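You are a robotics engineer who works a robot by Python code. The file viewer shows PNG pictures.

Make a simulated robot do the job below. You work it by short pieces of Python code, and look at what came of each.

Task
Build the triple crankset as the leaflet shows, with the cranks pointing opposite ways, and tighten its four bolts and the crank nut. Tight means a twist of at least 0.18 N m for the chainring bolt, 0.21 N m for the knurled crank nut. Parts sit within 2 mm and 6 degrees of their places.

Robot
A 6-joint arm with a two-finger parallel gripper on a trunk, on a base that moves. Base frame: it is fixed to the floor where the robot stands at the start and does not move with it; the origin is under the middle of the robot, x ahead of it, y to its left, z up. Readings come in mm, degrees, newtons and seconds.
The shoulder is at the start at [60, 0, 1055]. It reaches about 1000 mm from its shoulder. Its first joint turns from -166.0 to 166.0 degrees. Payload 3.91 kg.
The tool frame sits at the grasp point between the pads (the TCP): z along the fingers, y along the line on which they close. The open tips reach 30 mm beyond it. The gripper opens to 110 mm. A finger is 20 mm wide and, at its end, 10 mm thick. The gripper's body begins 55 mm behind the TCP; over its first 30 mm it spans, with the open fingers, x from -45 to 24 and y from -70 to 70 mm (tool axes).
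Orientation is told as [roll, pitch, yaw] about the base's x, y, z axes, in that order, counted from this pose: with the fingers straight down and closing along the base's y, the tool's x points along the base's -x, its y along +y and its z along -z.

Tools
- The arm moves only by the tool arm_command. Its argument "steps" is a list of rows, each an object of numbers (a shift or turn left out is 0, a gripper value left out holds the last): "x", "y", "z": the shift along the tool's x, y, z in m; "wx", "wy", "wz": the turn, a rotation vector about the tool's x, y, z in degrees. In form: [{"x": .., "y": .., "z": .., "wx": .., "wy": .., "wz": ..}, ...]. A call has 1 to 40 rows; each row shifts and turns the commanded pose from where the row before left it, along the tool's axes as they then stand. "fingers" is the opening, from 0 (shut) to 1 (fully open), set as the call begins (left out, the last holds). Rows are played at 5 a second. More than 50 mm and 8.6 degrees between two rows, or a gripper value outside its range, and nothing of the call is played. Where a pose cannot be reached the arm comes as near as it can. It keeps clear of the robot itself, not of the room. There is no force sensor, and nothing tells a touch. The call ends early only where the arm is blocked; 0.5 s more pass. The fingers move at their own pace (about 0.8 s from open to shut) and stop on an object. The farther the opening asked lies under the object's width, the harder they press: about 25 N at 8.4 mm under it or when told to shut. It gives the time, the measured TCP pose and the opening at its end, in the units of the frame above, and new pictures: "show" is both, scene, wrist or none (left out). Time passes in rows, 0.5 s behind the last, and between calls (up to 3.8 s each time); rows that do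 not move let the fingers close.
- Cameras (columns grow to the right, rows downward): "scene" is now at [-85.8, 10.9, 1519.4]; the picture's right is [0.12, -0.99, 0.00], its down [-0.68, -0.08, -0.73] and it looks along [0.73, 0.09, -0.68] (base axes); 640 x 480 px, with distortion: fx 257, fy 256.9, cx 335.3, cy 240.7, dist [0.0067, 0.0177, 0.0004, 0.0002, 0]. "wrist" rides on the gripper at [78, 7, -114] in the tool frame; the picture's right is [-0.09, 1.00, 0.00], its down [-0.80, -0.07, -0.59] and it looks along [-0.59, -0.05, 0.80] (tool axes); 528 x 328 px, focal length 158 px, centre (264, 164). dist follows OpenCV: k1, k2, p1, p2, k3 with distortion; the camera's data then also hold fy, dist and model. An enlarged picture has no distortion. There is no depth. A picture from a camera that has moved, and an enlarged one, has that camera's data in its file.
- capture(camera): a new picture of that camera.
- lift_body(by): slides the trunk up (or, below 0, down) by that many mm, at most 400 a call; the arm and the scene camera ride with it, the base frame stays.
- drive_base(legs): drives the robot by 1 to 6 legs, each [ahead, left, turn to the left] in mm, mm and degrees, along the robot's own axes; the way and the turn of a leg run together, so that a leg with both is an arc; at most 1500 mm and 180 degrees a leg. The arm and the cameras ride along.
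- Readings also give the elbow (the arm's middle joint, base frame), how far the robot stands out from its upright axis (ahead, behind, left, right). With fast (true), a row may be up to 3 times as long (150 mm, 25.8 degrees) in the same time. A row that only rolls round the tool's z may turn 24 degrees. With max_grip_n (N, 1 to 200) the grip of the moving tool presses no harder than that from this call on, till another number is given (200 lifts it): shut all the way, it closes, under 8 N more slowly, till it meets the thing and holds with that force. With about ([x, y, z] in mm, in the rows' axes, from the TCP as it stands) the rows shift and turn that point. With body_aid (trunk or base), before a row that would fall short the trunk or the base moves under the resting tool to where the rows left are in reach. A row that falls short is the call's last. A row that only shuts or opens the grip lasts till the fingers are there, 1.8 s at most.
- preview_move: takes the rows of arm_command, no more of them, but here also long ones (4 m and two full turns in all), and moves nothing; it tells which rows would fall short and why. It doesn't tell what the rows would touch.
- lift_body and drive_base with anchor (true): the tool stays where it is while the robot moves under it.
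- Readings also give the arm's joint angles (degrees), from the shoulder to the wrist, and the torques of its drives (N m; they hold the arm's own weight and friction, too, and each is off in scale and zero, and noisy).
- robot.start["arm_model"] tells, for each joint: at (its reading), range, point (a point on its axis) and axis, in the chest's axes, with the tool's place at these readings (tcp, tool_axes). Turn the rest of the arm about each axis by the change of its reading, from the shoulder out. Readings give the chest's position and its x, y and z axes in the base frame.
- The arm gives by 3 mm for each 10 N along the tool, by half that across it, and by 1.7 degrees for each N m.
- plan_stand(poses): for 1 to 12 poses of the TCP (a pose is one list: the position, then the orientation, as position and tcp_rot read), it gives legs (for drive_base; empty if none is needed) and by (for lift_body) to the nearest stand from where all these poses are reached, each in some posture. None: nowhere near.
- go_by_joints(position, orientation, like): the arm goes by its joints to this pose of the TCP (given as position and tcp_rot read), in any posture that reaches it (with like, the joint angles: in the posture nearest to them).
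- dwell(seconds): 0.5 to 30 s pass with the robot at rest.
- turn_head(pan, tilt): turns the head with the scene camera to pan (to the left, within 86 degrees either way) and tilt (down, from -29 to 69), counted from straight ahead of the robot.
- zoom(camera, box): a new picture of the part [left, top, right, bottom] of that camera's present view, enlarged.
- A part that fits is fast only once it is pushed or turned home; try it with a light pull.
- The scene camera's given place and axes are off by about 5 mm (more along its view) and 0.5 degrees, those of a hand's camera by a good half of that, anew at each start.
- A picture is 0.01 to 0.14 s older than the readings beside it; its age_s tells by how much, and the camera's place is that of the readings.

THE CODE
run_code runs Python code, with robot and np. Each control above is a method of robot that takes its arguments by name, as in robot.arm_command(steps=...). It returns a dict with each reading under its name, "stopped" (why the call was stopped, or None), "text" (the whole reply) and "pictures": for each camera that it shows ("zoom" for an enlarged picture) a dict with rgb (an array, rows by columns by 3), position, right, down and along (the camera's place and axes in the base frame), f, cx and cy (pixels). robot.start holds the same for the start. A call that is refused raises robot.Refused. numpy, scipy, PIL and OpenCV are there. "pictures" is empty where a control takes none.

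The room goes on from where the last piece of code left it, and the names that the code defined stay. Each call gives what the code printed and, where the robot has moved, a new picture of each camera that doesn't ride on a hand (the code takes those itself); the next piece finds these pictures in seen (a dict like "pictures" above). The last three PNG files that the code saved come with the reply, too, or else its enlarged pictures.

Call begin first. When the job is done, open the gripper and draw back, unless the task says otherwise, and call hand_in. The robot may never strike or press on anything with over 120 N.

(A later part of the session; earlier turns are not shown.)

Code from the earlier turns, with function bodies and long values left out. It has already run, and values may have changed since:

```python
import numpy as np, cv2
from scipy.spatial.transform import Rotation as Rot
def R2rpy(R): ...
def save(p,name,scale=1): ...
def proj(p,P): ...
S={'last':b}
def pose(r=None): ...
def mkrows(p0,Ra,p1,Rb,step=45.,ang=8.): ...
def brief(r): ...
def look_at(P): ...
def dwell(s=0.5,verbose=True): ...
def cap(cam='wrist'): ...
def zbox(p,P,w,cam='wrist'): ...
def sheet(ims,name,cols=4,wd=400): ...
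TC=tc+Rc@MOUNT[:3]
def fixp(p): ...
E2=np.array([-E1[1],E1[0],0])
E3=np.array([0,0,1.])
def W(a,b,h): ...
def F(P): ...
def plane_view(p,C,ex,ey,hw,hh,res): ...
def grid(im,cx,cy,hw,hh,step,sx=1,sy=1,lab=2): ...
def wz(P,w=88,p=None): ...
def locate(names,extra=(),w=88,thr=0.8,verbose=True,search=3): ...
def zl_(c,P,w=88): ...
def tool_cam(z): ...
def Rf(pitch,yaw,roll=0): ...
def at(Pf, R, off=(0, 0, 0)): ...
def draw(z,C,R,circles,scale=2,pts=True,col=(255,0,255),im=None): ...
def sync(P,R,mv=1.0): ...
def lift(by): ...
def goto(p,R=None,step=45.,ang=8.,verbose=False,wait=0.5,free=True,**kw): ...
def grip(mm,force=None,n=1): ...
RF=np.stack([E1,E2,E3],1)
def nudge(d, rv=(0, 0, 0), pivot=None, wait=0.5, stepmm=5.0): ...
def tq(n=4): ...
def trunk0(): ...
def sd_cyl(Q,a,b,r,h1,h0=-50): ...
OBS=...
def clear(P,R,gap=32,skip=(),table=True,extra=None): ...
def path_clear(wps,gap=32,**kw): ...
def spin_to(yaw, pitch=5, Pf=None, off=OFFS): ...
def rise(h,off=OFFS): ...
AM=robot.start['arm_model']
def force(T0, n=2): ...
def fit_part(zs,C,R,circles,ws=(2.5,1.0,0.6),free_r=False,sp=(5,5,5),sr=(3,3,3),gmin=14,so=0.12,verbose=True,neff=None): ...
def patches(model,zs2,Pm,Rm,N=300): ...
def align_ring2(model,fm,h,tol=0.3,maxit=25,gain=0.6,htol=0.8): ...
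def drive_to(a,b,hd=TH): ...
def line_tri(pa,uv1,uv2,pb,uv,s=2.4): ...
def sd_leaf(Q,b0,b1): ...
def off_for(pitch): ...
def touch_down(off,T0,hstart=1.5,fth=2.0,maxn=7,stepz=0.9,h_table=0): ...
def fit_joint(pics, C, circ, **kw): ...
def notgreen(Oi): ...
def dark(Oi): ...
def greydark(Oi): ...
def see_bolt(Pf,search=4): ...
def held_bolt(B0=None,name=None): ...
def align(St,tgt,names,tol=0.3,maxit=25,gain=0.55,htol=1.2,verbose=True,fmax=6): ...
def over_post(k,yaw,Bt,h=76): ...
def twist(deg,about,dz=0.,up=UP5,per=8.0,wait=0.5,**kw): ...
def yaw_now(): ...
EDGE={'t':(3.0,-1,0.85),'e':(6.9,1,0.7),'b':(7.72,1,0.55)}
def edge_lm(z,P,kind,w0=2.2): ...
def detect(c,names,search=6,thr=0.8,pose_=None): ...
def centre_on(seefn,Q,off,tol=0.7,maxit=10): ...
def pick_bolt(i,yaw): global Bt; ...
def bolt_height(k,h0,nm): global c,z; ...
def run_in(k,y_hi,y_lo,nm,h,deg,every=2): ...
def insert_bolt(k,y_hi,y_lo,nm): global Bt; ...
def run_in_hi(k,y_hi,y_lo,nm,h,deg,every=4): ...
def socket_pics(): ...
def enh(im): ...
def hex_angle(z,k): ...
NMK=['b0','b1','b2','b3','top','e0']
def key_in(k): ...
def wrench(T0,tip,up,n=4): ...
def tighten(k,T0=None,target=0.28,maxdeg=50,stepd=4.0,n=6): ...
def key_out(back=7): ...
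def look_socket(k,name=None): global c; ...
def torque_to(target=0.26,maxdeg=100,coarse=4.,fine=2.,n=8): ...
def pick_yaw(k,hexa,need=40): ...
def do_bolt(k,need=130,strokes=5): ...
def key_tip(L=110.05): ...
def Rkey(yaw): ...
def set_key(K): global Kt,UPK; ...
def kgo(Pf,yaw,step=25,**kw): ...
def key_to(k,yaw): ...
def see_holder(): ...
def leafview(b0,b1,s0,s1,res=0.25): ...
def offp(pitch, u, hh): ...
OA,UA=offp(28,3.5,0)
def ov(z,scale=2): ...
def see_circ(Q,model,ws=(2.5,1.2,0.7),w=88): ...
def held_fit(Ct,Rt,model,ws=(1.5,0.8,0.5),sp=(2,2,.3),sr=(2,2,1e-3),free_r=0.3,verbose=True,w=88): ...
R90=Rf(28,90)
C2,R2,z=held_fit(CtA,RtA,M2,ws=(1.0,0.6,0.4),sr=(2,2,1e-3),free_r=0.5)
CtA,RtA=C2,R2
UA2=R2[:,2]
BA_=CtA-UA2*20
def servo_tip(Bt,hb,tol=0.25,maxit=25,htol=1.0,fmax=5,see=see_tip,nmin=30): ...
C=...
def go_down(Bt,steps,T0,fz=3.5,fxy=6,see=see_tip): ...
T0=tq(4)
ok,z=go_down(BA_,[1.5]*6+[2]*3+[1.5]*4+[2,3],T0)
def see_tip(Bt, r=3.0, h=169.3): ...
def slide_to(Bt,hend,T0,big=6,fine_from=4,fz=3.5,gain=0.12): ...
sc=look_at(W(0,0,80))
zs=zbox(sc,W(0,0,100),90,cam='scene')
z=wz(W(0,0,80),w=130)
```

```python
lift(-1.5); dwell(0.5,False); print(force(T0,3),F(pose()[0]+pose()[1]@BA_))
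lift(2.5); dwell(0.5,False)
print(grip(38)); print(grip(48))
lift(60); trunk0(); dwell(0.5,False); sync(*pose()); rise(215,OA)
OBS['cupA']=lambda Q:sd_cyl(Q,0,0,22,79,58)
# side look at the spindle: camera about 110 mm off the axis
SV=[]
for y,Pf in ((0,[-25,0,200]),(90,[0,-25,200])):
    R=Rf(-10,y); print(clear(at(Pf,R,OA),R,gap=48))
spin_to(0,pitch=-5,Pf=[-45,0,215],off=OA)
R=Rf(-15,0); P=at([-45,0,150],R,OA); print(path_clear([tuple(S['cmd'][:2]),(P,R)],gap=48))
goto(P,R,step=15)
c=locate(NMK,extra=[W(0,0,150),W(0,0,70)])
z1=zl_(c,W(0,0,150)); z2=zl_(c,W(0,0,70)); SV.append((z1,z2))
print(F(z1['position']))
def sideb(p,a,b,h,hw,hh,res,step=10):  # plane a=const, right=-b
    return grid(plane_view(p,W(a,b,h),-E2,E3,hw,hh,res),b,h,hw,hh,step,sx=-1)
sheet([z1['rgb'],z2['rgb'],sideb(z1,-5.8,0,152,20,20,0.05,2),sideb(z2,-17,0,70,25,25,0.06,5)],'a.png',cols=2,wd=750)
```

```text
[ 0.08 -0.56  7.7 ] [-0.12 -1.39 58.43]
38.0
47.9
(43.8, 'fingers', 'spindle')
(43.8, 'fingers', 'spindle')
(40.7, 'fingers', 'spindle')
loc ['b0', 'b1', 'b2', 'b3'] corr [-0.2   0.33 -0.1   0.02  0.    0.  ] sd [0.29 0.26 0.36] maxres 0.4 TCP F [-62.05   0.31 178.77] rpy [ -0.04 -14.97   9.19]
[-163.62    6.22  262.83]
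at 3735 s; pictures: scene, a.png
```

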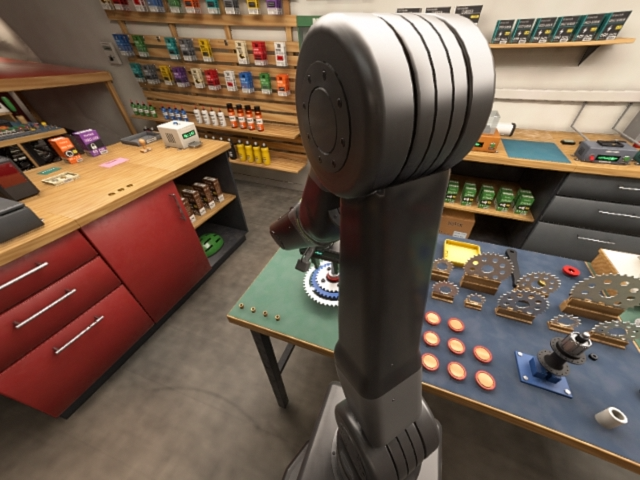

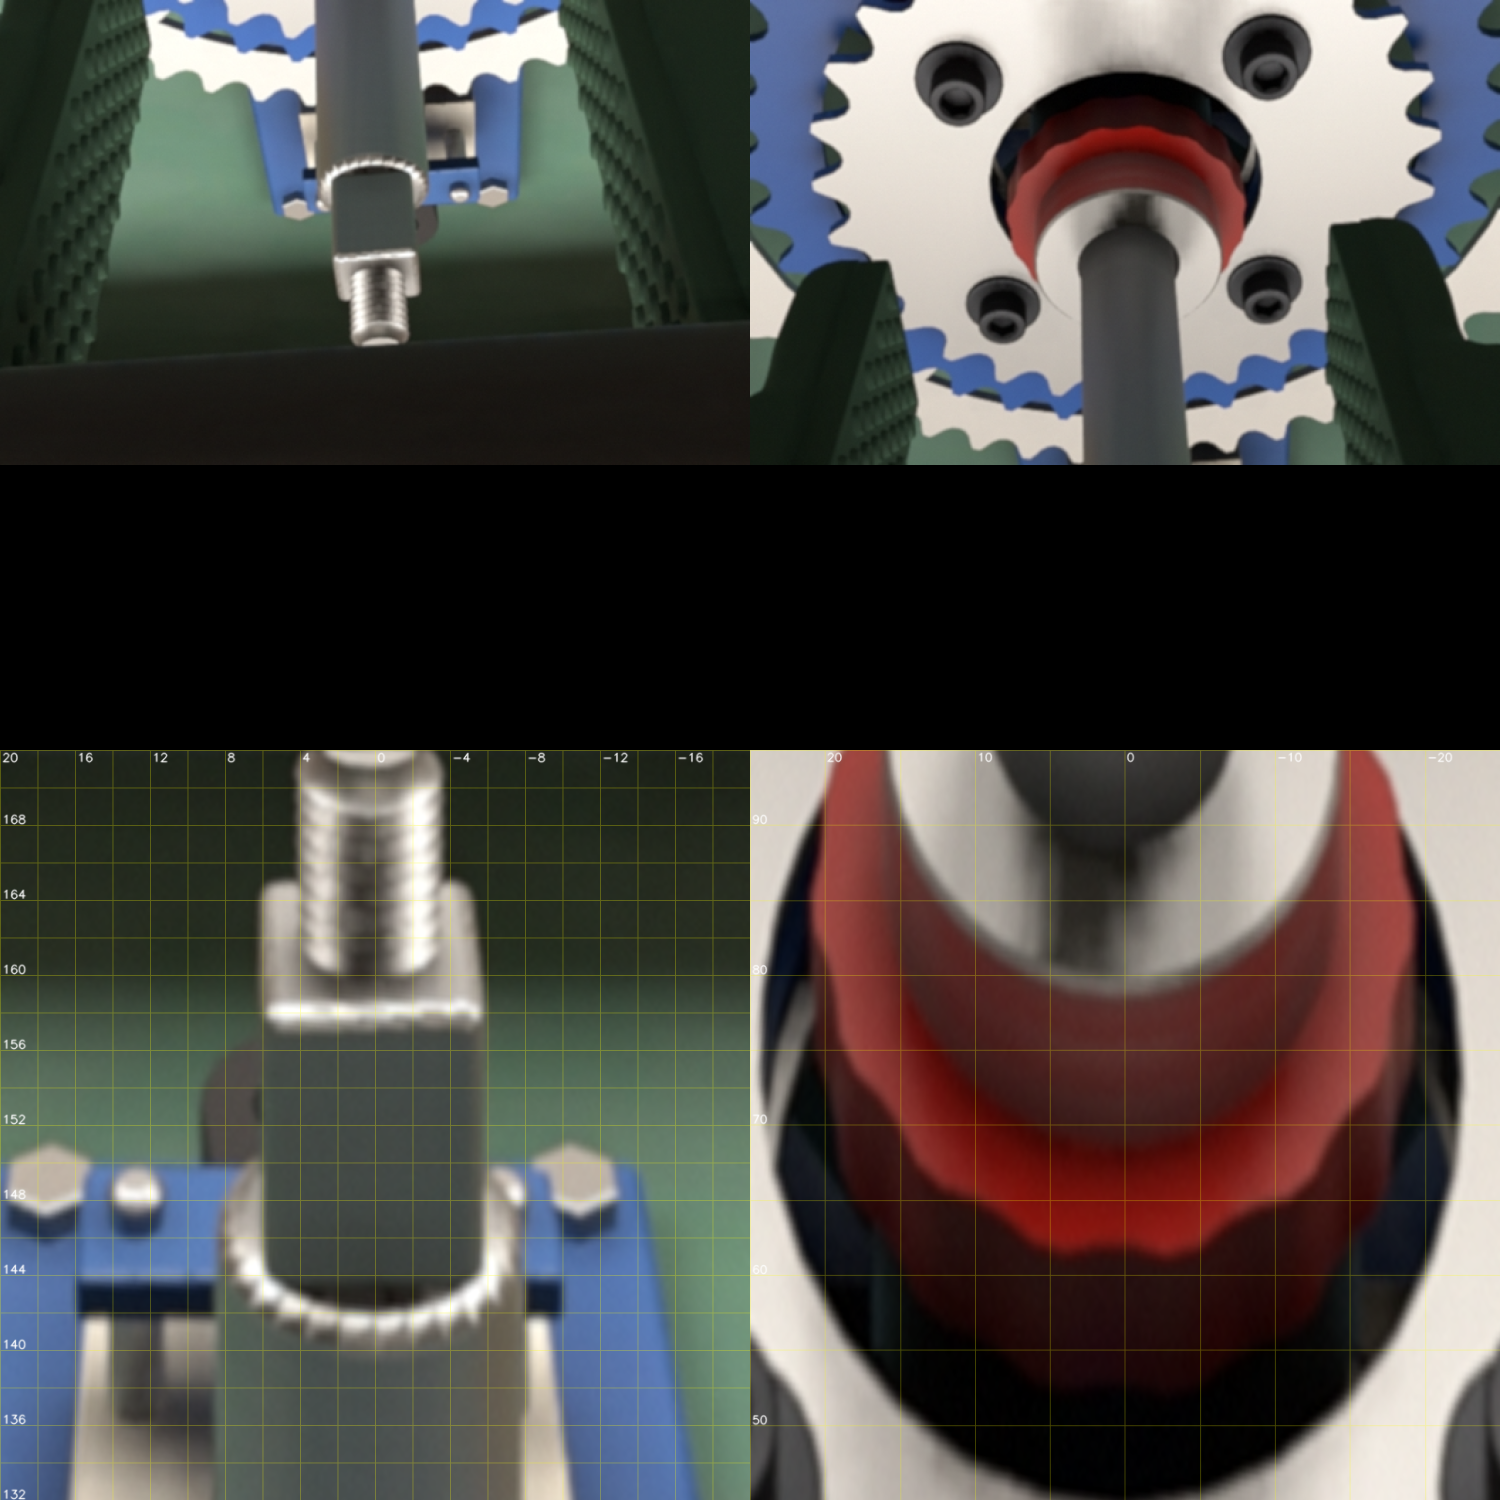

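```python
rise(240,OA)
OS,US=offp(28,6,0); print(OS)
for y in range(-120,200,20):
    R=Rf(28,y); print(y,clear(at([-146,-671,25],R,OS),R,gap=40,skip=('sleeve',)),end=' | ')
R=Rf(28,-40); 
def reach(Pf,R,off):
    p0,Ra,_=S['cmd']; rows=mkrows(p0,Ra,at(Pf,R,off),R,100,30); r=robot.preview_move(steps=rows); return r['text'][:400]
print(reach([-146,-671,150],R,OS))
```

```text
[-5.    0.   33.52]
-120 (48.7, 'fingers', 'chub') | -100 (43.3, 'fingers', 'chub') | -80 (36.2, 'fingers', 'chub') | -60 (30.5, 'fingers', 'chub') | -40 (27.8, 'fingers', 'chub') | -20 (15.1, 'rail', 'chub') | 0 (-1.8, 'body', 'chub') | 20 (-13.8, 'conn', 'chub') | 40 (-9.5, 'conn', 'chub') | 60 (-9.1, 'flange', 'chub') | 80 (-14.1, 'conn', 'chub') | 100 (-5.4, 'rail', 'chub') | 120 (6.3, 'body', 'chub') | 140 (18.4, 'rail', 'chub') | 160 (27.2, 'fingers', 'chub') | 180 (30.0, 'fingers', 'chub') | every row is in reach
at 3737 s; pictures: scene
```

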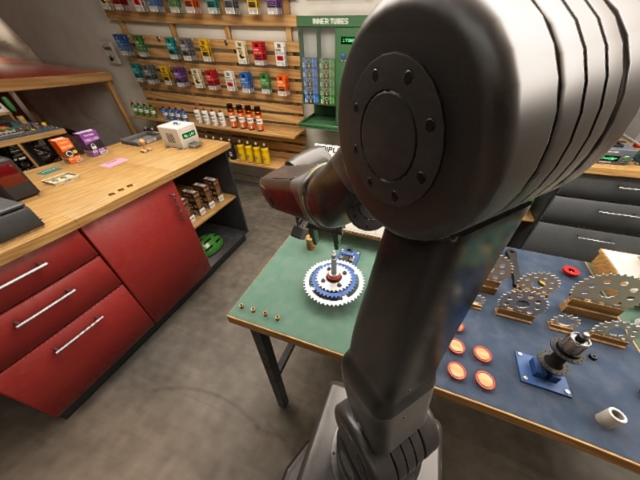

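```python
spin_to(-30,pitch=15,Pf=[-110,-330,250],off=OS)
spin_to(-60,pitch=28,Pf=[-146,-671,240],off=OS)
RS=Rf(28,-60); goto(at([-146,-671,150],RS,OS),RS,step=20); print(brief(S['last']))
z=wz(W(-146,-671,45)); sc=look_at(W(-146,-671,45)); zs=zbox(sc,W(-146,-671,60),110,cam='scene')
sheet([draw(z,W(-146,-671,45),RF,[(0,0,0,13),(0,0,0,9)],pts=False),zs['rgb']],'a.png',cols=2,wd=750)
```

```text
t=3744.8 p=[487.4, -392.1, 1031.5] rpy=[-0.2, 28.0, -51.2] gap=47.9 q=[55.9, 48.2, 0.0, 60.1, 1.9, 99.5, 4.2] stop=None
at 3747 s; pictures: scene, a.png
```

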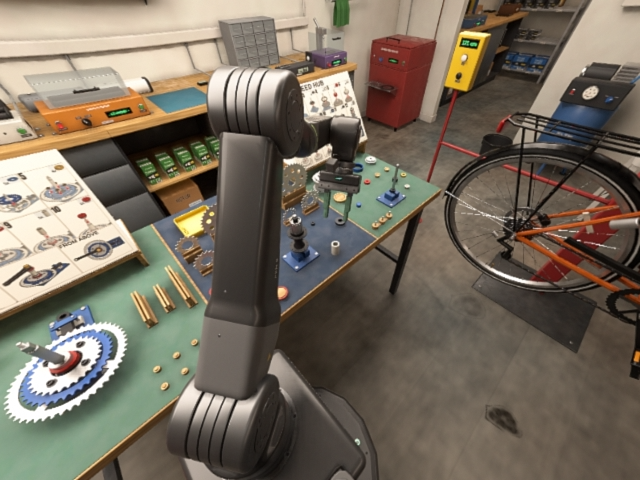

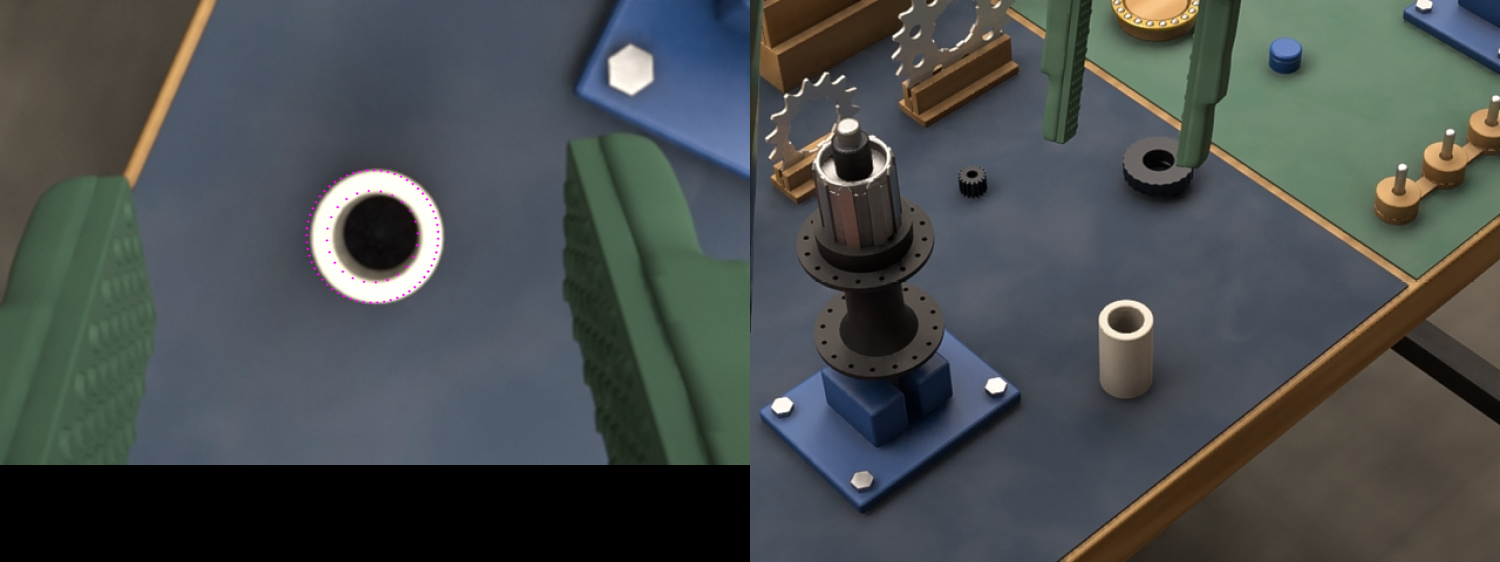

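```python
def see_rel(Q,model,ws=(2.5,1.2,0.7),w=88,free_r=0.7):
    P_,Rr=pose(); Rt=Rr.T@RF; Tt=Rr.T@(W(*Q)-P_); z=tool_cam(zbox(tool_cam(cap()),Tt,w))
    C,_=fit_part([z],Tt,Rt,model,ws=ws,sp=(3,3,1e-3),sr=(1e-3,)*3,free_r=free_r,verbose=False,gmin=10); S['Ct']=C; S['Rt']=Rt
    return F(P_+Rr@C),S['fit']['n'],z
SLV=[(0,0,0,12.8,-1,list(range(0,360,6))),(0,0,0,8.9,1,list(range(0,360,8)))]
Q=np.array([-146,-671,45.]); T0=tq(3)
for h in (150,120,95,75,58):
    d=h-F(S['cmd'][0]+S['cmd'][1]@OS)[2]
    if abs(d)>2: lift(d); dwell(0.5,False)
    f=force(T0); Q,n,z=see_rel(Q,SLV); print(h,F(pose()[0]+pose()[1]@OS),f,Q,n,S['fit']['rad'],'dist %.1f'%((TC-S['Ct'])@S['Rt'][:,2]))
    if np.linalg.norm(f)>4: break
Q,z=centre_on(lambda Q:see_rel(Q,SLV),Q,OS,tol=0.5)
zs=zbox(cap('scene'),W(*Q),60,cam='scene')
sheet([draw(z,S['Ct'],S['Rt'],SLV),zs['rgb']],'a.png',cols=2,wd=750)
```

```text
150 [-145.77 -671.37  150.26] [-0.03 -0.07  0.12] [-145.74 -670.32   45.  ] 105 [12.99  8.62] dist 267.9
120 [-147.04 -669.24  120.66] [ 0.15 -0.34 -0.07] [-146.72 -668.56   45.  ] 105 [13.02  8.65] dist 238.3
95 [-145.48 -670.21   93.76] [ 0.13 -0.28 -0.04] [-145.54 -669.56   45.  ] 105 [12.9   8.57] dist 211.4
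75 [-146.87 -670.69   74.36] [-0.04 -0.24 -0.08] [-146.29 -669.81   45.  ] 99 [12.9  8.6] dist 192.0
58 [-146.42 -670.82   57.68] [ 0.04 -0.23  0.16] [-146.27 -670.08   45.  ] 89 [12.83  8.59] dist 175.4
centred [  0.64   0.06 -12.94] score 90.00 3
at 3757 s; pictures: scene, a.png
```

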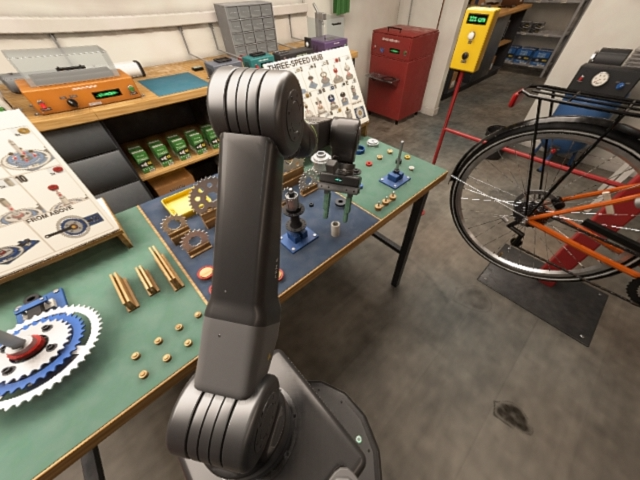

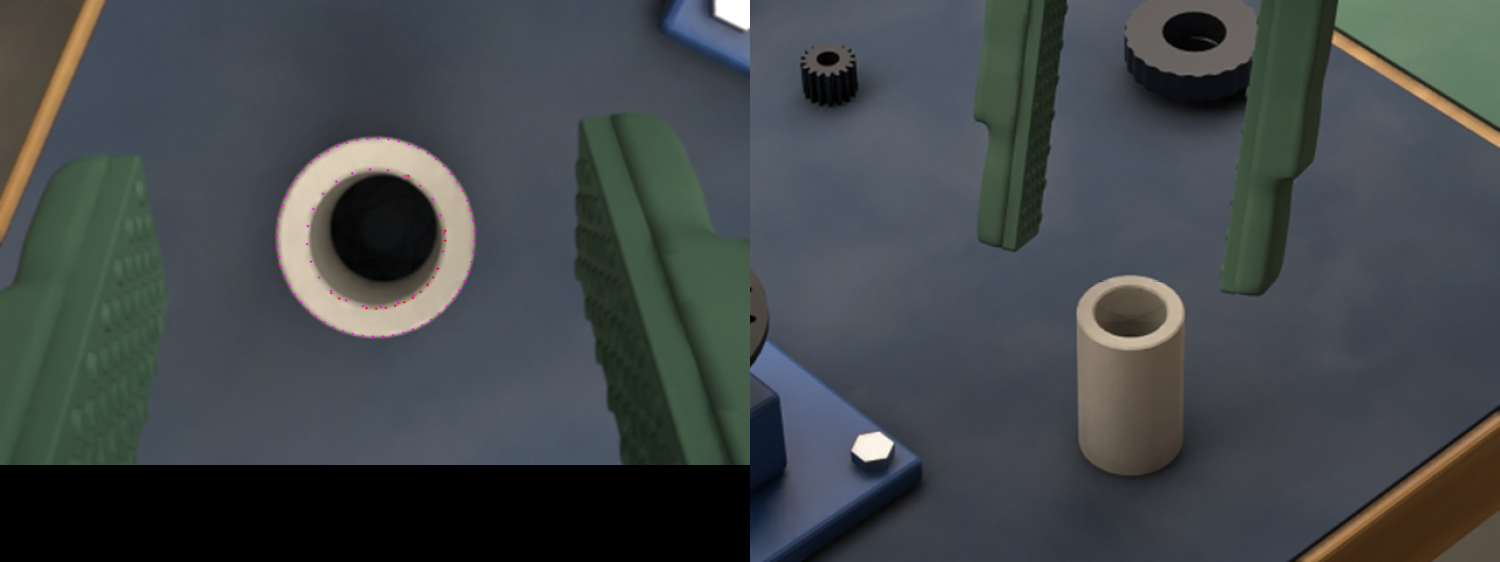

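```python
print(grip(36,200)); T0=tq(3)
h=np.mean([F(pose()[0]+pose()[1]@OS)[2],F(S['cmd'][0]+S['cmd'][1]@OS)[2]]); lift(21-h); dwell(0.5,False); print(force(T0))
Q[2]=44; Q,n,z=see_rel(Q,SLV); print(S['Rt'].T@(S['Ct']-OS),S['fit']['rad'])
print(grip(29.5,200)); print(grip(0,6)); print(grip(0,200)); print(force(T0,3))
hs=F(pose()[0]+pose()[1]@OS)[2]; print(hs)
Rt=pose()[1].T@RF; CtS,RtS,z=held_fit(OS+US*(44-21),Rt,SLV,sr=(1e-3,)*3,free_r=0.5); print(Rt.T@(CtS-OS))
lift(15); dwell(0.5,False); print(force(T0,3),S['last']['finger_gap'])
C2,R2,z=held_fit(CtS,RtS,SLV,sr=(1e-3,)*3,free_r=0.5)
zs=zbox(cap('scene'),W(*Q),60,cam='scene')
sheet([draw(z,C2,R2,SLV),zs['rgb']],'a.png',cols=2,wd=750)
```

```text
36.0
[-0.06  0.17 -0.1 ]
[ 0.52  0.43 23.24] [12.72  8.88]
29.6
25.4
24.6
[0.48 0.66 2.51]
20.91765247707201
fit n 103 inl 88 rms 0.11 dx [-0.03  0.49  0.02 -0.   -0.    0.  ] sd [0.03 0.03 0.3  0.   0.   0.  ] r [12.64  8.89]
[ 0.03  0.39 23.02]
[-0.07  0.13 -0.14] 24.6
fit n 102 inl 89 rms 0.12 dx [-0.03 -0.01  0.02 -0.   -0.    0.  ] sd [0.03 0.03 0.3  0.   0.   0.  ] r [12.63  8.91]
at 3768 s; pictures: scene, a.png
```

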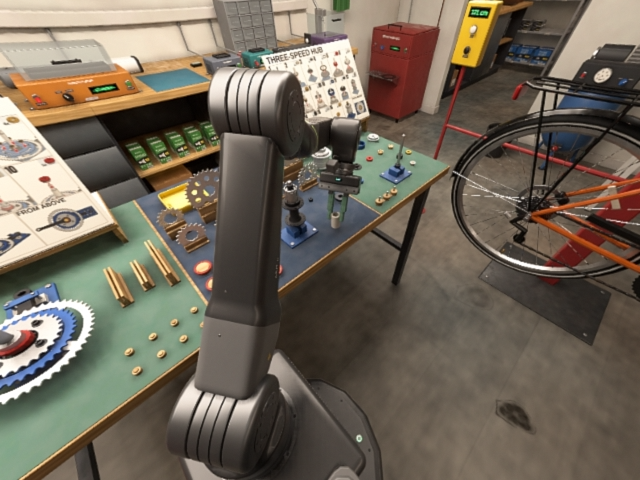

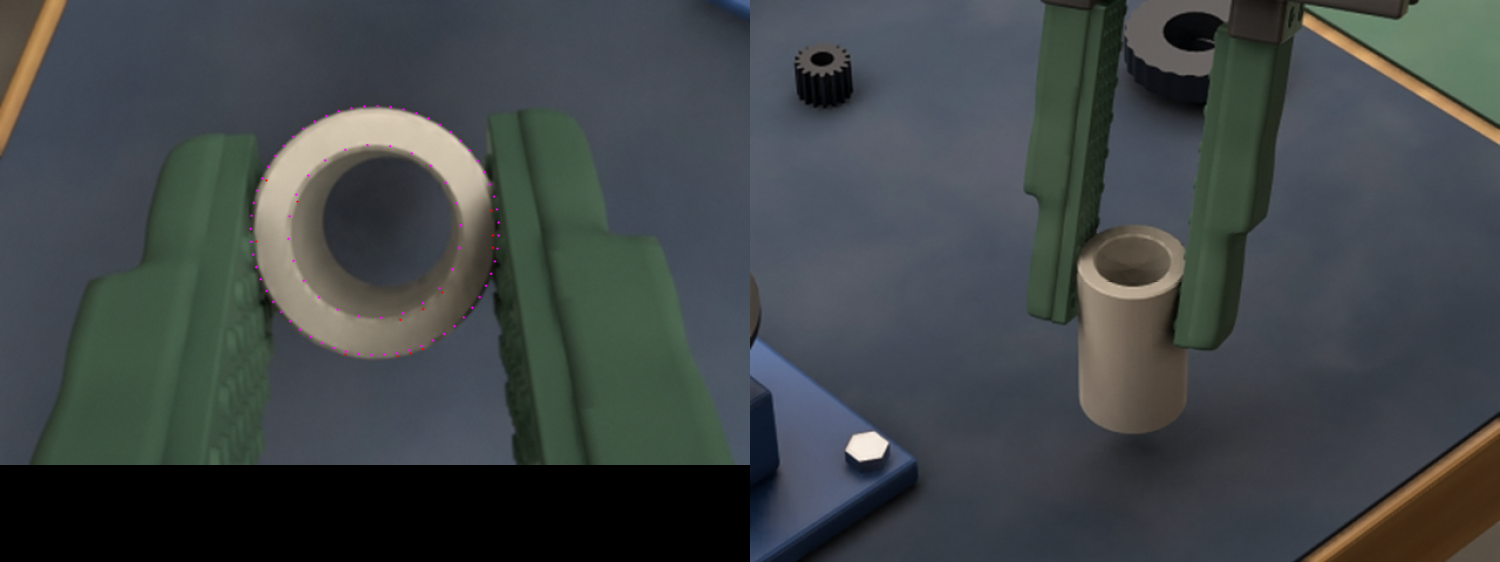

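```python
trunk0(); dwell(0.5,False); sync(*pose())
BS_=CtS-US*44; rise(225,BS_); OBS.pop('sleeve')
spin_to(0,pitch=28,Pf=[-120,-330,225],off=BS_)
spin_to(90,pitch=28,Pf=[42,0,200],off=BS_)
goto(at([44,0,178],R90,BS_),R90,step=10)
M3=[(0,0,0,12.7,-1,list(range(0,360,6))),(0,0,0,8.9,1,list(range(0,360,10))),(0,0,-44,8.8,-1,list(range(0,360,8)))]
Rt=R90.T@RF
C2,R2,z=held_fit(CtS,Rt,M3,ws=(1.5,0.8,0.5),sr=(2,2,1e-3),free_r=0.5)
print(np.degrees(np.cross(R2[:,2],US)),C2-R2[:,2]*44-BS_)
save(draw(z,C2,R2,M3),'a.png'); print(brief(S['last']))
```

```text
fit n 141 inl 132 rms 0.09 dx [ 0.18 -0.01  0.02  0.53  0.13  0.  ] sd [0.03 0.02 0.3  0.04 0.05 0.  ] r [12.62  8.88  8.85]
[0.11 0.53 0.06] [-0.34 -0.08 -0.21]
t=3780.4 p=[555.7, 320.9, 1081.0] rpy=[0.1, 28.3, 99.2] gap=24.6 q=[-44.1, 36.0, 0.0, 77.5, -19.9, 87.2, -41.3] stop=None
at 3780 s; pictures: scene, a.png
```

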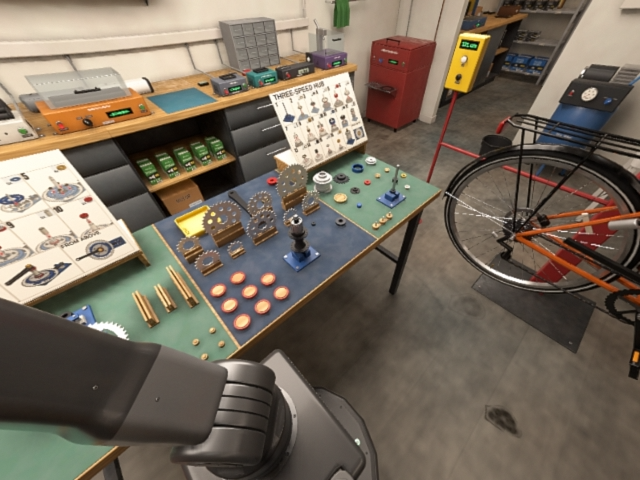

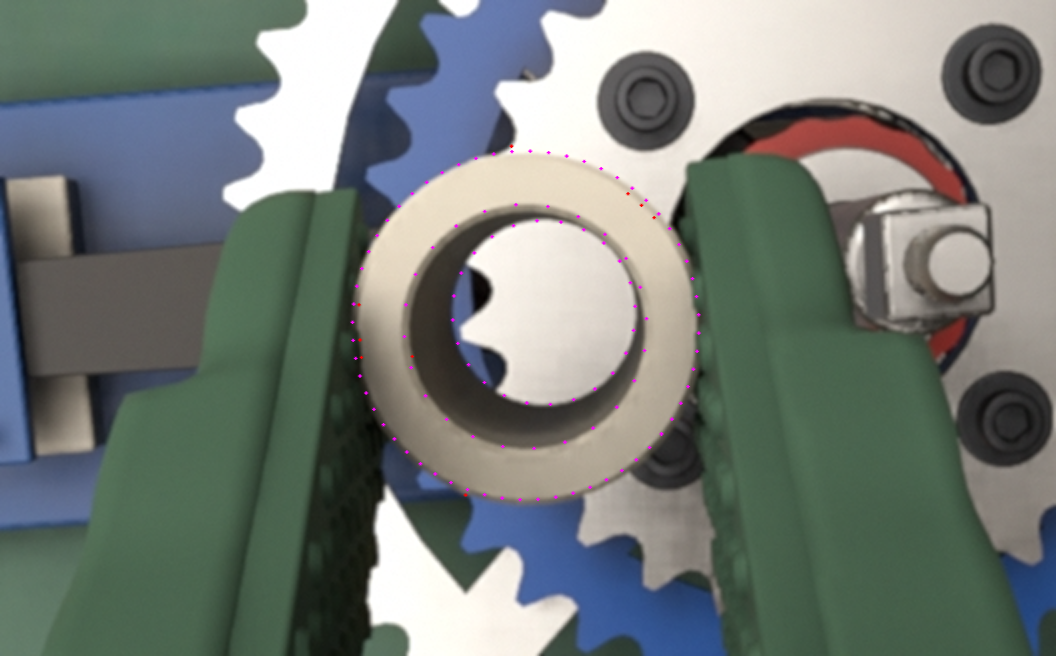

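```python
CtS=C2; US2=R2[:,2]; BS_=C2-US2*44
RS90=R90@Rot.from_rotvec(0.7*np.cross(US2,US)).as_matrix(); print((RF.T@RS90@US2))
goto(at([0,0,178],RS90,BS_),RS90,step=10); goto(at([0,0,174],RS90,BS_),RS90,step=5)
ok,z,C=servo_tip(BS_,174,tol=0.8,htol=2)
if ok:
    lift(-12); dwell(0.5,False)
    ok,z,C=servo_tip(BS_,162,tol=0.25,htol=1.5)
if ok:
    T0=tq(4); ok,z=go_down(BS_,[1.5]*4+[3]*3+[1.5]*4+[2,3],T0)
save(z,'a.png',1.5)
```

```text
[ 0. -0.  1.]
ok [  0.72  -0.15 174.26] [(3.17, 43), (2.97, 45), (0.74, 45)]
ok [ -0.27   0.01 161.86] [(0.67, 33), (0.42, 35), (0.5, 34), (0.52, 33), (0.5, 35), (1.87, 45), (1.78, 45), (1.51, 30), (0.53, 45), (2.36, 45), (0.47, 45), (1.57, 45), (1.56, 45), (0.27, 45)]
1.5 [  0.76   0.38 160.76] 45 [-0.05  0.    0.2 ]
1.5 [  0.21  -0.46 160.26] 45 [-0.06 -0.21  0.18]
1.5 [  1.29  -0.45 157.96] 45 [-0.03  0.24  0.6 ]
1.5 [ -0.44   0.75 155.96] 45 [-0.19 -0.03  0.24]
3 [ -1.21  -0.25 153.16] 45 [-0.33 -0.27  0.43]
3 [ -0.07   0.61 150.08] 45 [-0.62 -0.54  0.46]
3 [ -0.91   0.27 148.46] 45 [-0.53 -0.49  0.64]
1.5 [  1.8   -0.64 145.96] 45 [-0.32 -0.23  0.28]
1.5 [  0.73  -0.04 143.76] 45 [-0.27 -0.03  0.38]
1.5 [ -0.69   0.48 143.56] 45 [-0.12 -0.19 -0.07]
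1.5 [  1.46  -0.76 141.16] 45 [-0.49 -0.53  0.35]
2 [  1.    -0.63 139.18] 45 [-0.6  -0.51  0.47]
3 [  1.19   0.63 136.78] 45 [-0.04 -0.72  0.72]
at 3818 s; pictures: scene, a.png
```

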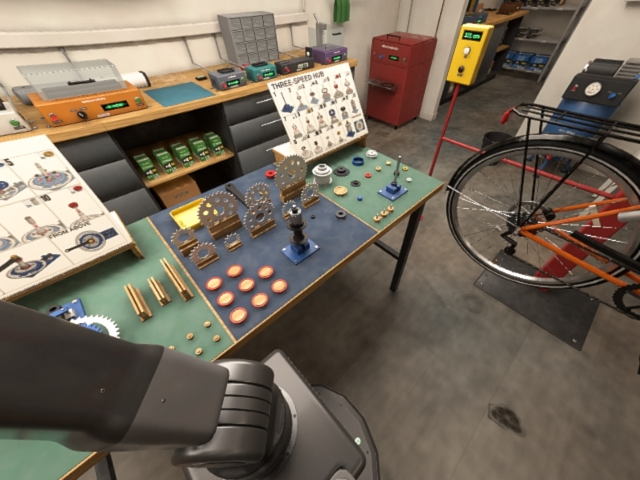

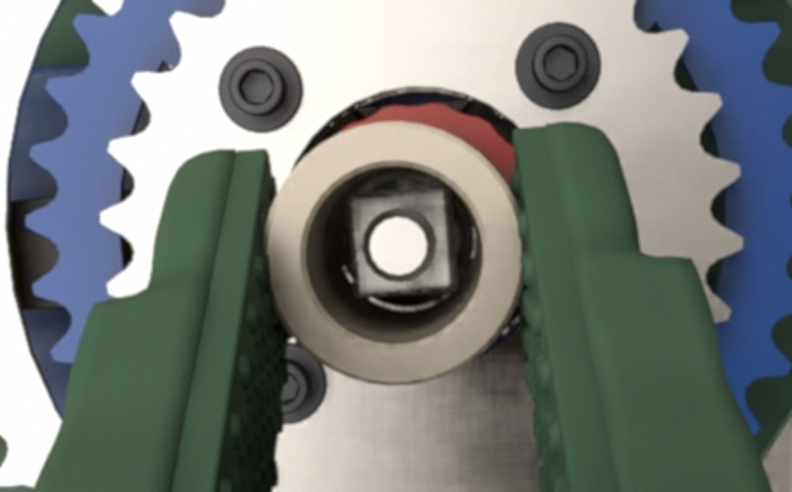

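```python
servo_tip.__defaults__=(0.25,25,1.0,5,see_tip,30); go_down.__defaults__=(3.5,6,see_tip)
print(see_tip(BS_)[:2])
hr,f=slide_to(BS_,78.7,T0)
print(see_tip(BS_)[:2])
z=wz(W(0,0,120),w=130); save(z,'a.png',1.5)
```

```text
(array([ -0.01,   0.42, 136.78]), 45)
130.3 130.0 [ 0.28 -0.96  0.59] | 124.3 124.9 [ 0.05 -1.08  0.59] | 118.3 119.3 [ 0.43 -1.    0.45] | 112.3 112.5 [ 0.28 -1.26  0.33] | 106.3 108.6 [ 0.47 -0.96  0.38] | 100.3 100.4 [ 0.2  -1.09  0.4 ] | 94.3 94.4 [ 0.04 -1.    0.65] | 88.3 88.0 [ 0.26 -0.83  0.65] | 82.7 83.7 [ 0.18 -0.94  0.57] | 81.7 82.7 [ 0.39 -0.99  0.38] | 80.7 81.9 [ 0.48 -0.83  0.67] | 79.7 81.3 [ 0.38 -0.97  2.07] | 78.7 81.3 [ 0.88 -1.6   4.68] | 
(array([-0.15,  0.28, 81.26]), 45)
at 3837 s; pictures: scene, a.png
```

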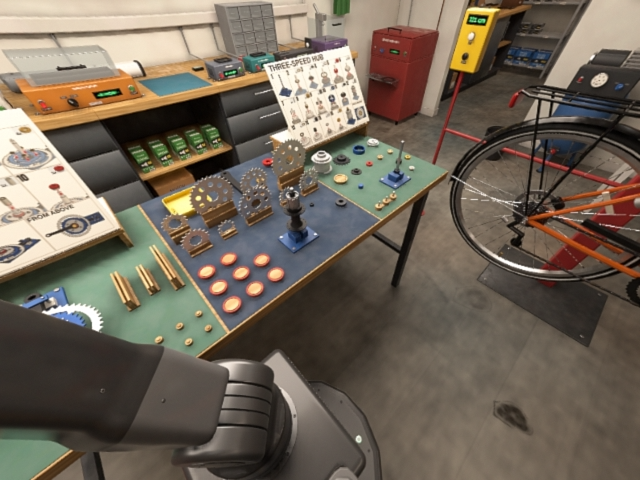

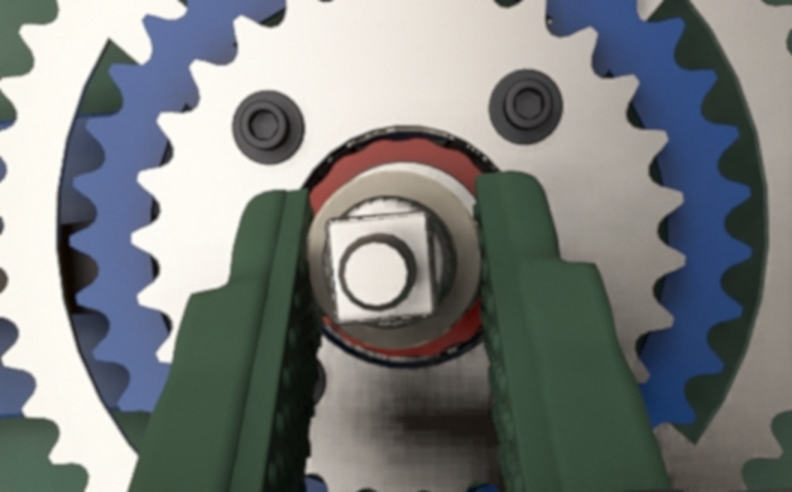

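```python
lift(-1.2); dwell(0.5,False); print(force(T0,3),F(pose()[0]+pose()[1]@BS_))
lift(2.5); dwell(0.5,False)
print(grip(30)); print(grip(44))
lift(50); trunk0(); dwell(0.5,False); sync(*pose()); rise(215,OA)
OBS['sleeve']=lambda Q:sd_cyl(Q,0,0,13,126,78)
def side_look(hs=(150,100,70),ha=150):
    global c
    spin_to(0,pitch=-5,Pf=[-45,0,max(215,ha)],off=OA)
    R=Rf(-20,0); P=at([-55,0,ha],R,OA); d=path_clear([tuple(S['cmd'][:2]),(P,R)],gap=48); print(d); assert d[0]>10
    goto(P,R,step=15)
    c=locate(NMK); print(F(c['pose'][0]))
    return [zl_(c,W(0,0,h)) for h in hs]
zz=side_look((130,85),140)
sheet([zz[0]['rgb'],zz[1]['rgb'],sideb(zz[0],-13,0,128,20,20,0.05,2),sideb(zz[1],-13,0,82,20,20,0.05,2)],'a.png',cols=2,wd=750)
```

```text
[ 0.67 -1.76  7.88] [-0.13 -0.5  81.26]
29.2
43.4
(47.8, 'fingers', 'spindle')
loc ['b0', 'b1', 'b2', 'b3'] corr [ 0.23  0.26  0.58  0.01 -0.03 -0.04] sd [0.32 0.26 0.39] maxres 1.7 TCP F [-72.36  -0.56 167.48] rpy [  0.12 -20.12   9.06]
[-181.06    5.3   242.09]
at 3853 s; pictures: scene, a.png
```

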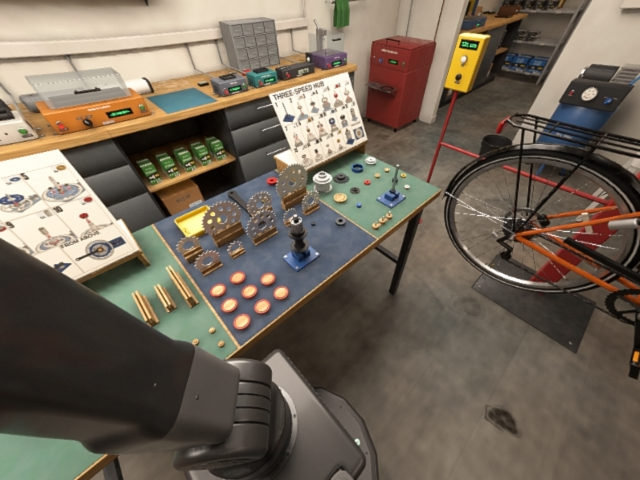

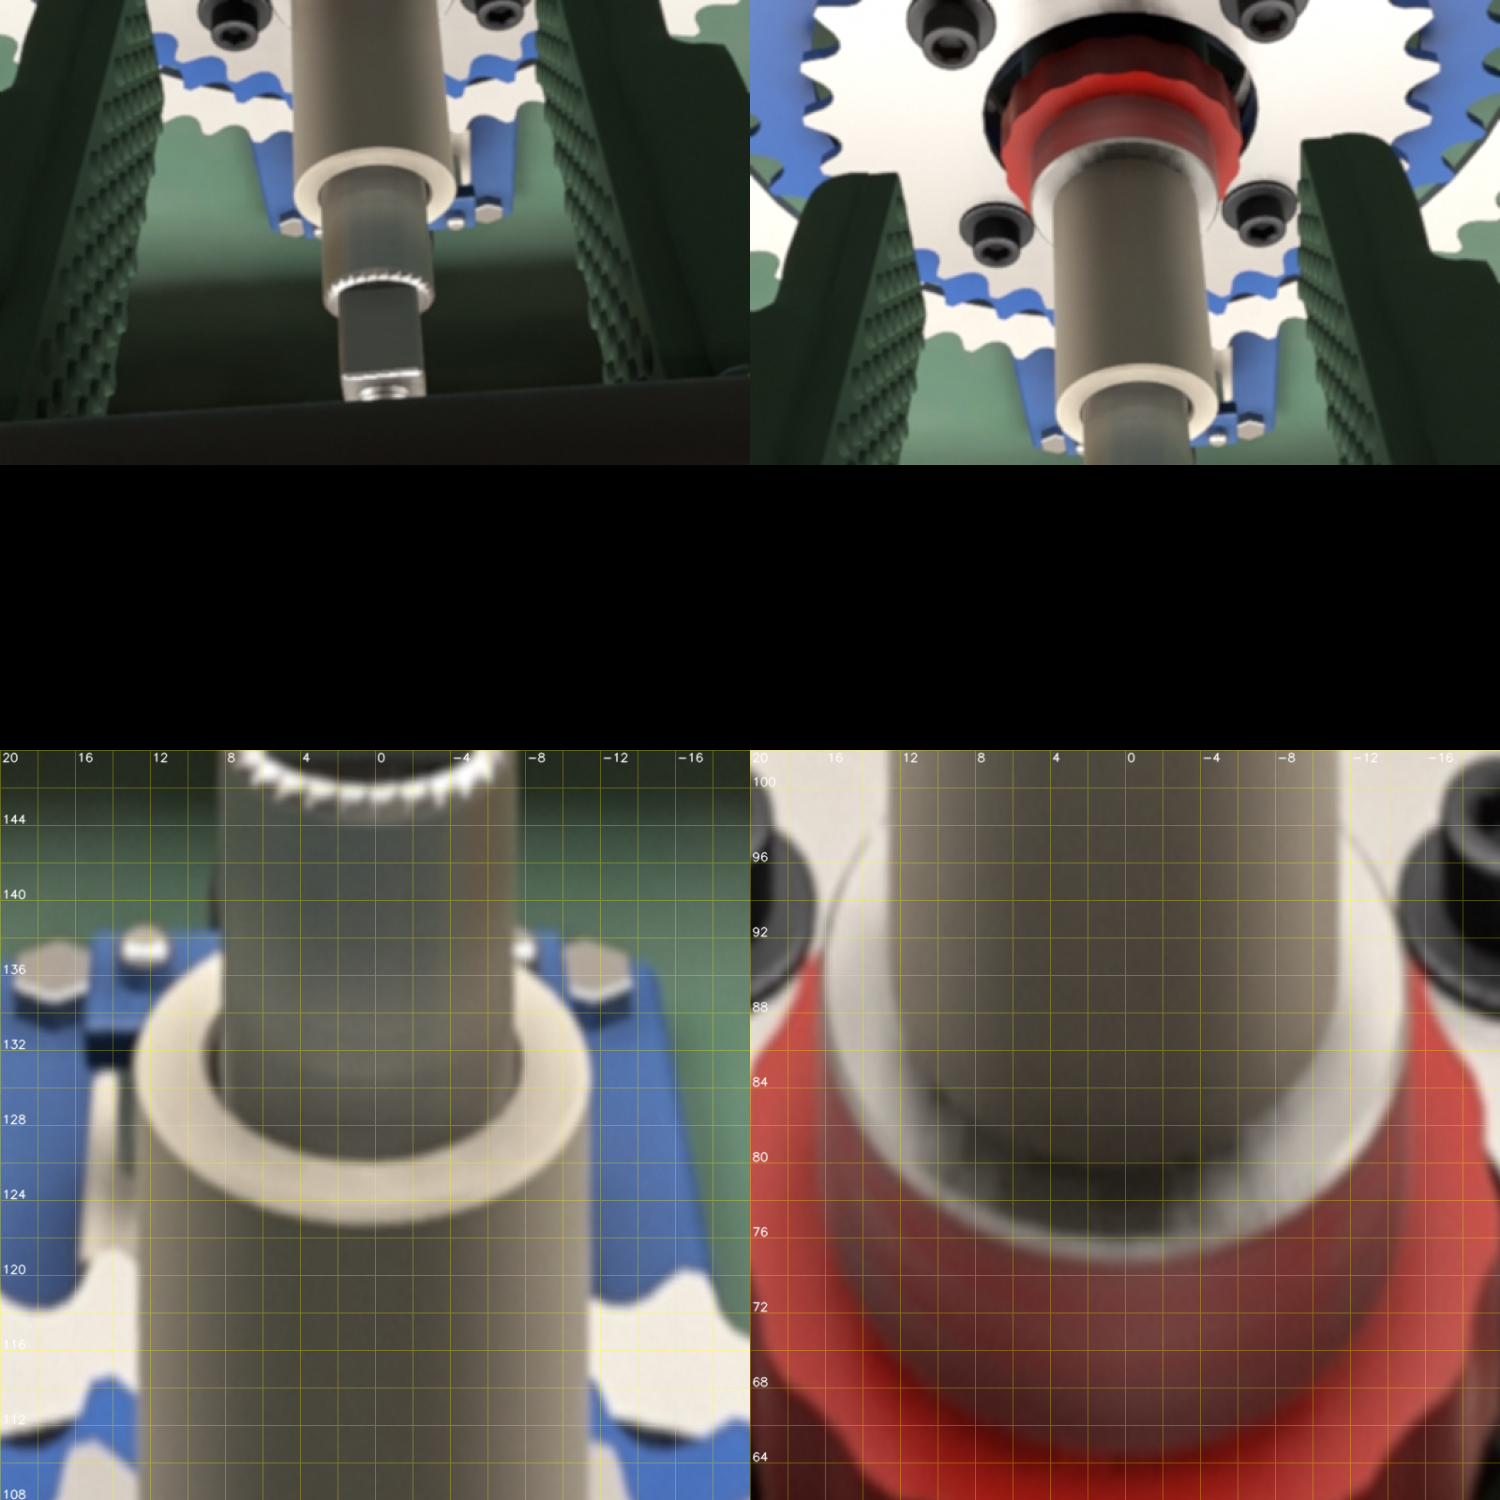

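```python
rise(250,OA); spin_to(0,pitch=5,Pf=[-90,-120,260])
drive_to(-402,-400)
OB,UB=offp(28,3.5,0)
for y in range(-120,200,20):
    R=Rf(28,y); print(y,clear(at([335,-747,9],R,OB),R,gap=54,skip=('cupB',)),end=' | ')
print()
for y in (100,120,140):
    R=Rf(28,y); r=robot.plan_stand(poses=[[*map(float,at([335,-747,h],R,OB)),*map(float,R2rpy(R))] for h in (9,230)]); print(y,r['text'][:200])
sc=look_at(W(330,-700,20)); zs=zbox(sc,W(330,-700,20),150,cam='scene'); save(zs,'a.png',1.5)
```

```text
robot at [-401.68 -396.92] 9.2 None []
-120 (-31.7, 'wrist', 'leaflet2') | -100 (-48.0, 'wrist', 'leaflet2') | -80 (-63.6, 'wrist', 'leaflet2') | -60 (-73.5, 'wrist', 'leaflet2') | -40 (-52.0, 'wrist', 'leaflet2') | -20 (-15.2, 'wrist', 'leaflet2') | 0 (18.0, 'body', 'leaflet2') | 20 (29.3, 'rail', 'leaflet2') | 40 (44.6, 'cam', 'leaflet2') | 60 (38.7, 'cam', 'leaflet2') | 80 (38.1, 'cam', 'leaflet2') | 100 (35.7, 'cam', 'leaflet2') | 120 (31.7, 'cam', 'leaflet2') | 140 (33.8, 'cam', 'leaflet2') | 160 (29.3, 'rail', 'leaflet2') | 180 (18.0, 'body', 'leaflet2') | 
100 legs: [[150.0, -75.0, 0.0]]
by: -100.0
120 legs: [[150.0, 0.0, 0.0]]
by: -100.0
140 legs: [[150.0, 0.0, 0.0]]
by: -100.0
at 3861 s; pictures: scene, a.png
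```

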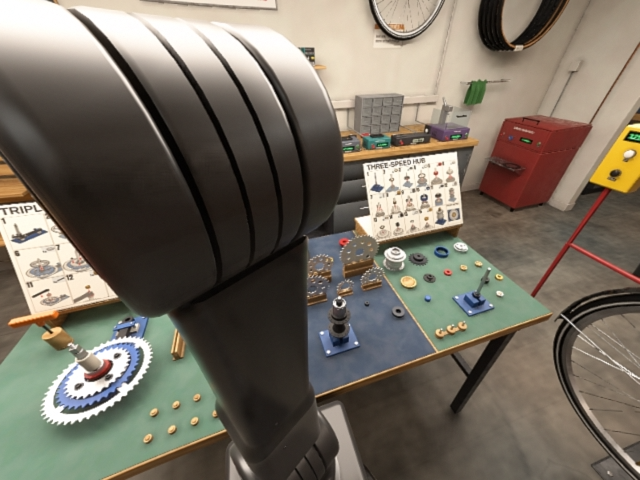

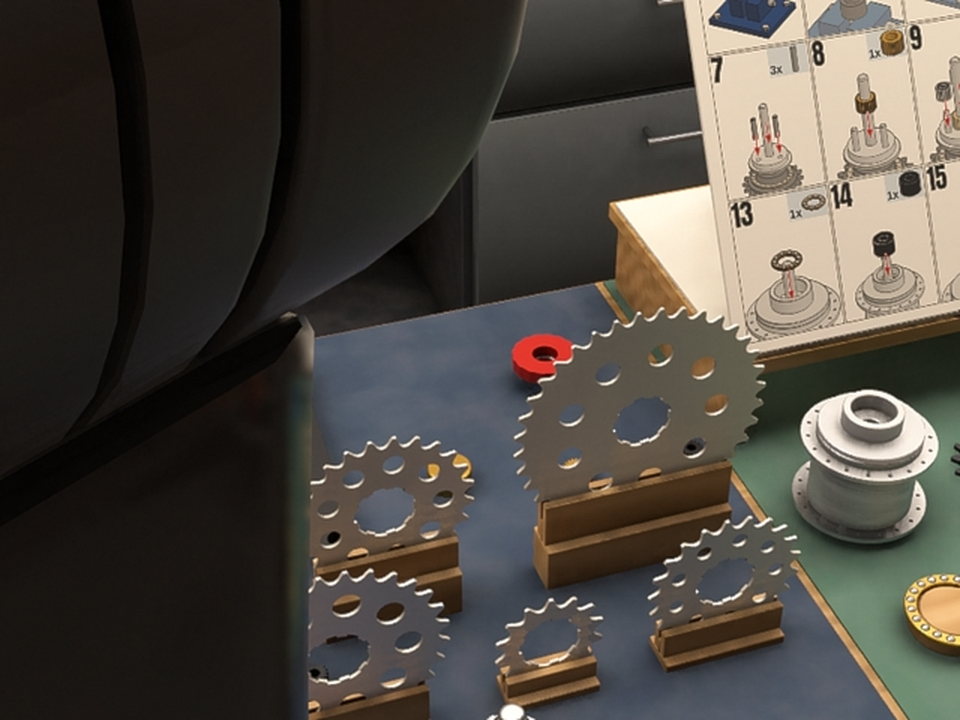

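```python
print(brief(S['last']))
def prev(wps):
    p0,Ra,_=S['cmd']; rows=[]
    for P,R in wps: rows+=mkrows(p0,Ra,P,R,150,45); p0,Ra=P,R
    return robot.preview_move(steps=rows)['text'][:500]
for y in (120,135):
    R=Rf(28,y); Rm=Rf(15,60)
    print(y,prev([(at([100,-500,260],Rm,OB),Rm),(at([335,-747,240],R,OB),R),(at([335,-747,120],R,OB),R),(at([335,-747,9],R,OB),R)]))
print(AM)
print(S['last']['text'])
```

```text
t=3860.9 p=[520.1, -2.5, 1139.0] rpy=[0.1, 4.9, 8.8] gap=43.4 q=[-28.8, 4.7, 0.0, 100.1, 2.5, 79.4, 28.4] stop=None
120 every row is in reach
135 every row is in reach
{'at': [-96.35, 1.15, 0.0, 83.15, -0.01, 95.65, 96.22], 'range': [[-164.0, 164.0], [-84.0, 118.0], [0.0, 0.0], [2.0, 152.0], [-164.0, 164.0], [-115.0, 115.0], [-172.0, 172.0]], 'point': [[60.4, -0.6, -179.9], [60.5, -0.7, 0.1], [60.3, 1.8, 129.1], [65.3, -42.0, 431.0], [52.1, 76.9, 392.7], [89.8, 326.2, 417.2], [89.8, 326.3, 347.2]], 'axis': [[-0.0005, 0.0006, -1.0], [-0.9939, -0.1106, 0.0004], [0.0, 0.0, 0.0], [-0.9939, -0.1106, 0.0004], [-0.11, 0.9889, 0.0999], [-0.9939, -0.1106, 0.0002], [-0.0004, 0.0014, -1.0]], 'slides': [False, False, False, False, False, False, False], 'tcp': [89.7, 326.4, 212.2], 'tool_axes': [[-1.0, -0.0023, 0.0004], [-0.0023, 1.0, 0.0014], [-0.0004, 0.0014, -1.0]]}
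clock: 3860.9
position: [520.1, -2.5, 1139.0]
tcp_rot: [0.1, 4.9, 8.8]
finger_gap: 43.4
joint angles: [-28.8, 4.7, 0.0, 100.1, 2.5, 79.4, 28.4]
joint torques: [-0.31, -6.24, 0.75, -8.7, -0.95, 0.06, -0.05]
elbow: [231.1, -156.2, 1488.3]
trunk travel left (down, up): [-469.0, 71.0]
robot x, y, heading: [183.6, -153.7, 9.2]
stands out: [423.0, 280.0, 280.0, 280.0]
chest position: [184.1, -154.4, 1055.2]
chest axes: [[0.9878, 0.1559, -0.0001], [-0.1559, 0.9878, -0.0002], [0.0001, 0.0003, 1.0]]
head pan, tilt: [-18.5, 37.0]
at 3861 s; pictures: scene
```

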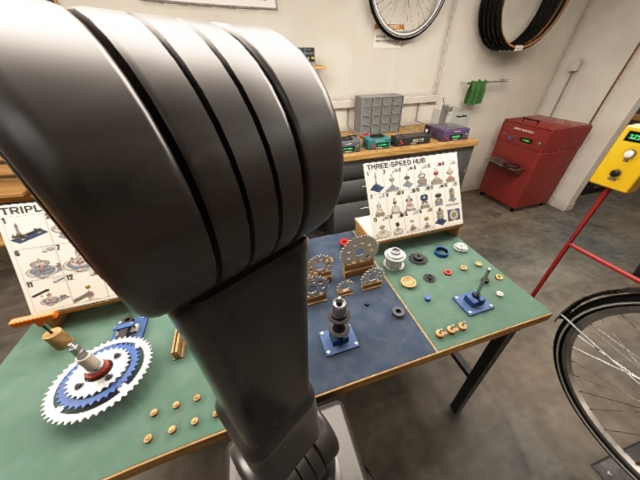

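```python
print(grip(56,200))
OB,UB=offp(28,5,0); RB=Rf(28,125); Rm=Rf(15,60)
wps=[tuple(S['cmd'][:2]),(at([100,-500,260],Rm,OB),Rm),(at([335,-747,240],RB,OB),RB),(at([335,-747,150],RB,OB),RB)]
print(path_clear(wps,gap=56))
for P,R in wps[1:]: goto(P,R,step=30,wait=0)
dwell(0.5); sync(*pose(),mv=3)
p=fixp(cap()); z=wz(W(335,-747,20))
sc=look_at(W(330,-700,100)); zs=zbox(sc,W(330,-750,120),150,cam='scene')
im=cv2.resize(p['rgb'],None,fx=2,fy=2,interpolation=cv2.INTER_CUBIC)
for t in np.linspace(0,1,30):
    u,v=proj(p,W(228+156*t,-830,64+270*t))[0]*2; cv2.circle(im,(int(u),int(v)),2,(255,0,255),-1)
sheet([im,draw(z,W(335,-747,20),RF,[(0,0,0,21.7),(0,0,0,9)],pts=False),zs['rgb']],'a.png',cols=2,wd=750)
```

```text
55.5
(48.2, 'cam', 'leaflet2')
t=3870.0 p=[959.4, -376.5, 1032.6] rpy=[-0.3, 27.7, 134.0] gap=55.5 q=[17.7, 55.3, 0.0, 50.7, -20.5, 52.9, -133.3] stop=None
at 3871 s; pictures: scene, a.png
```

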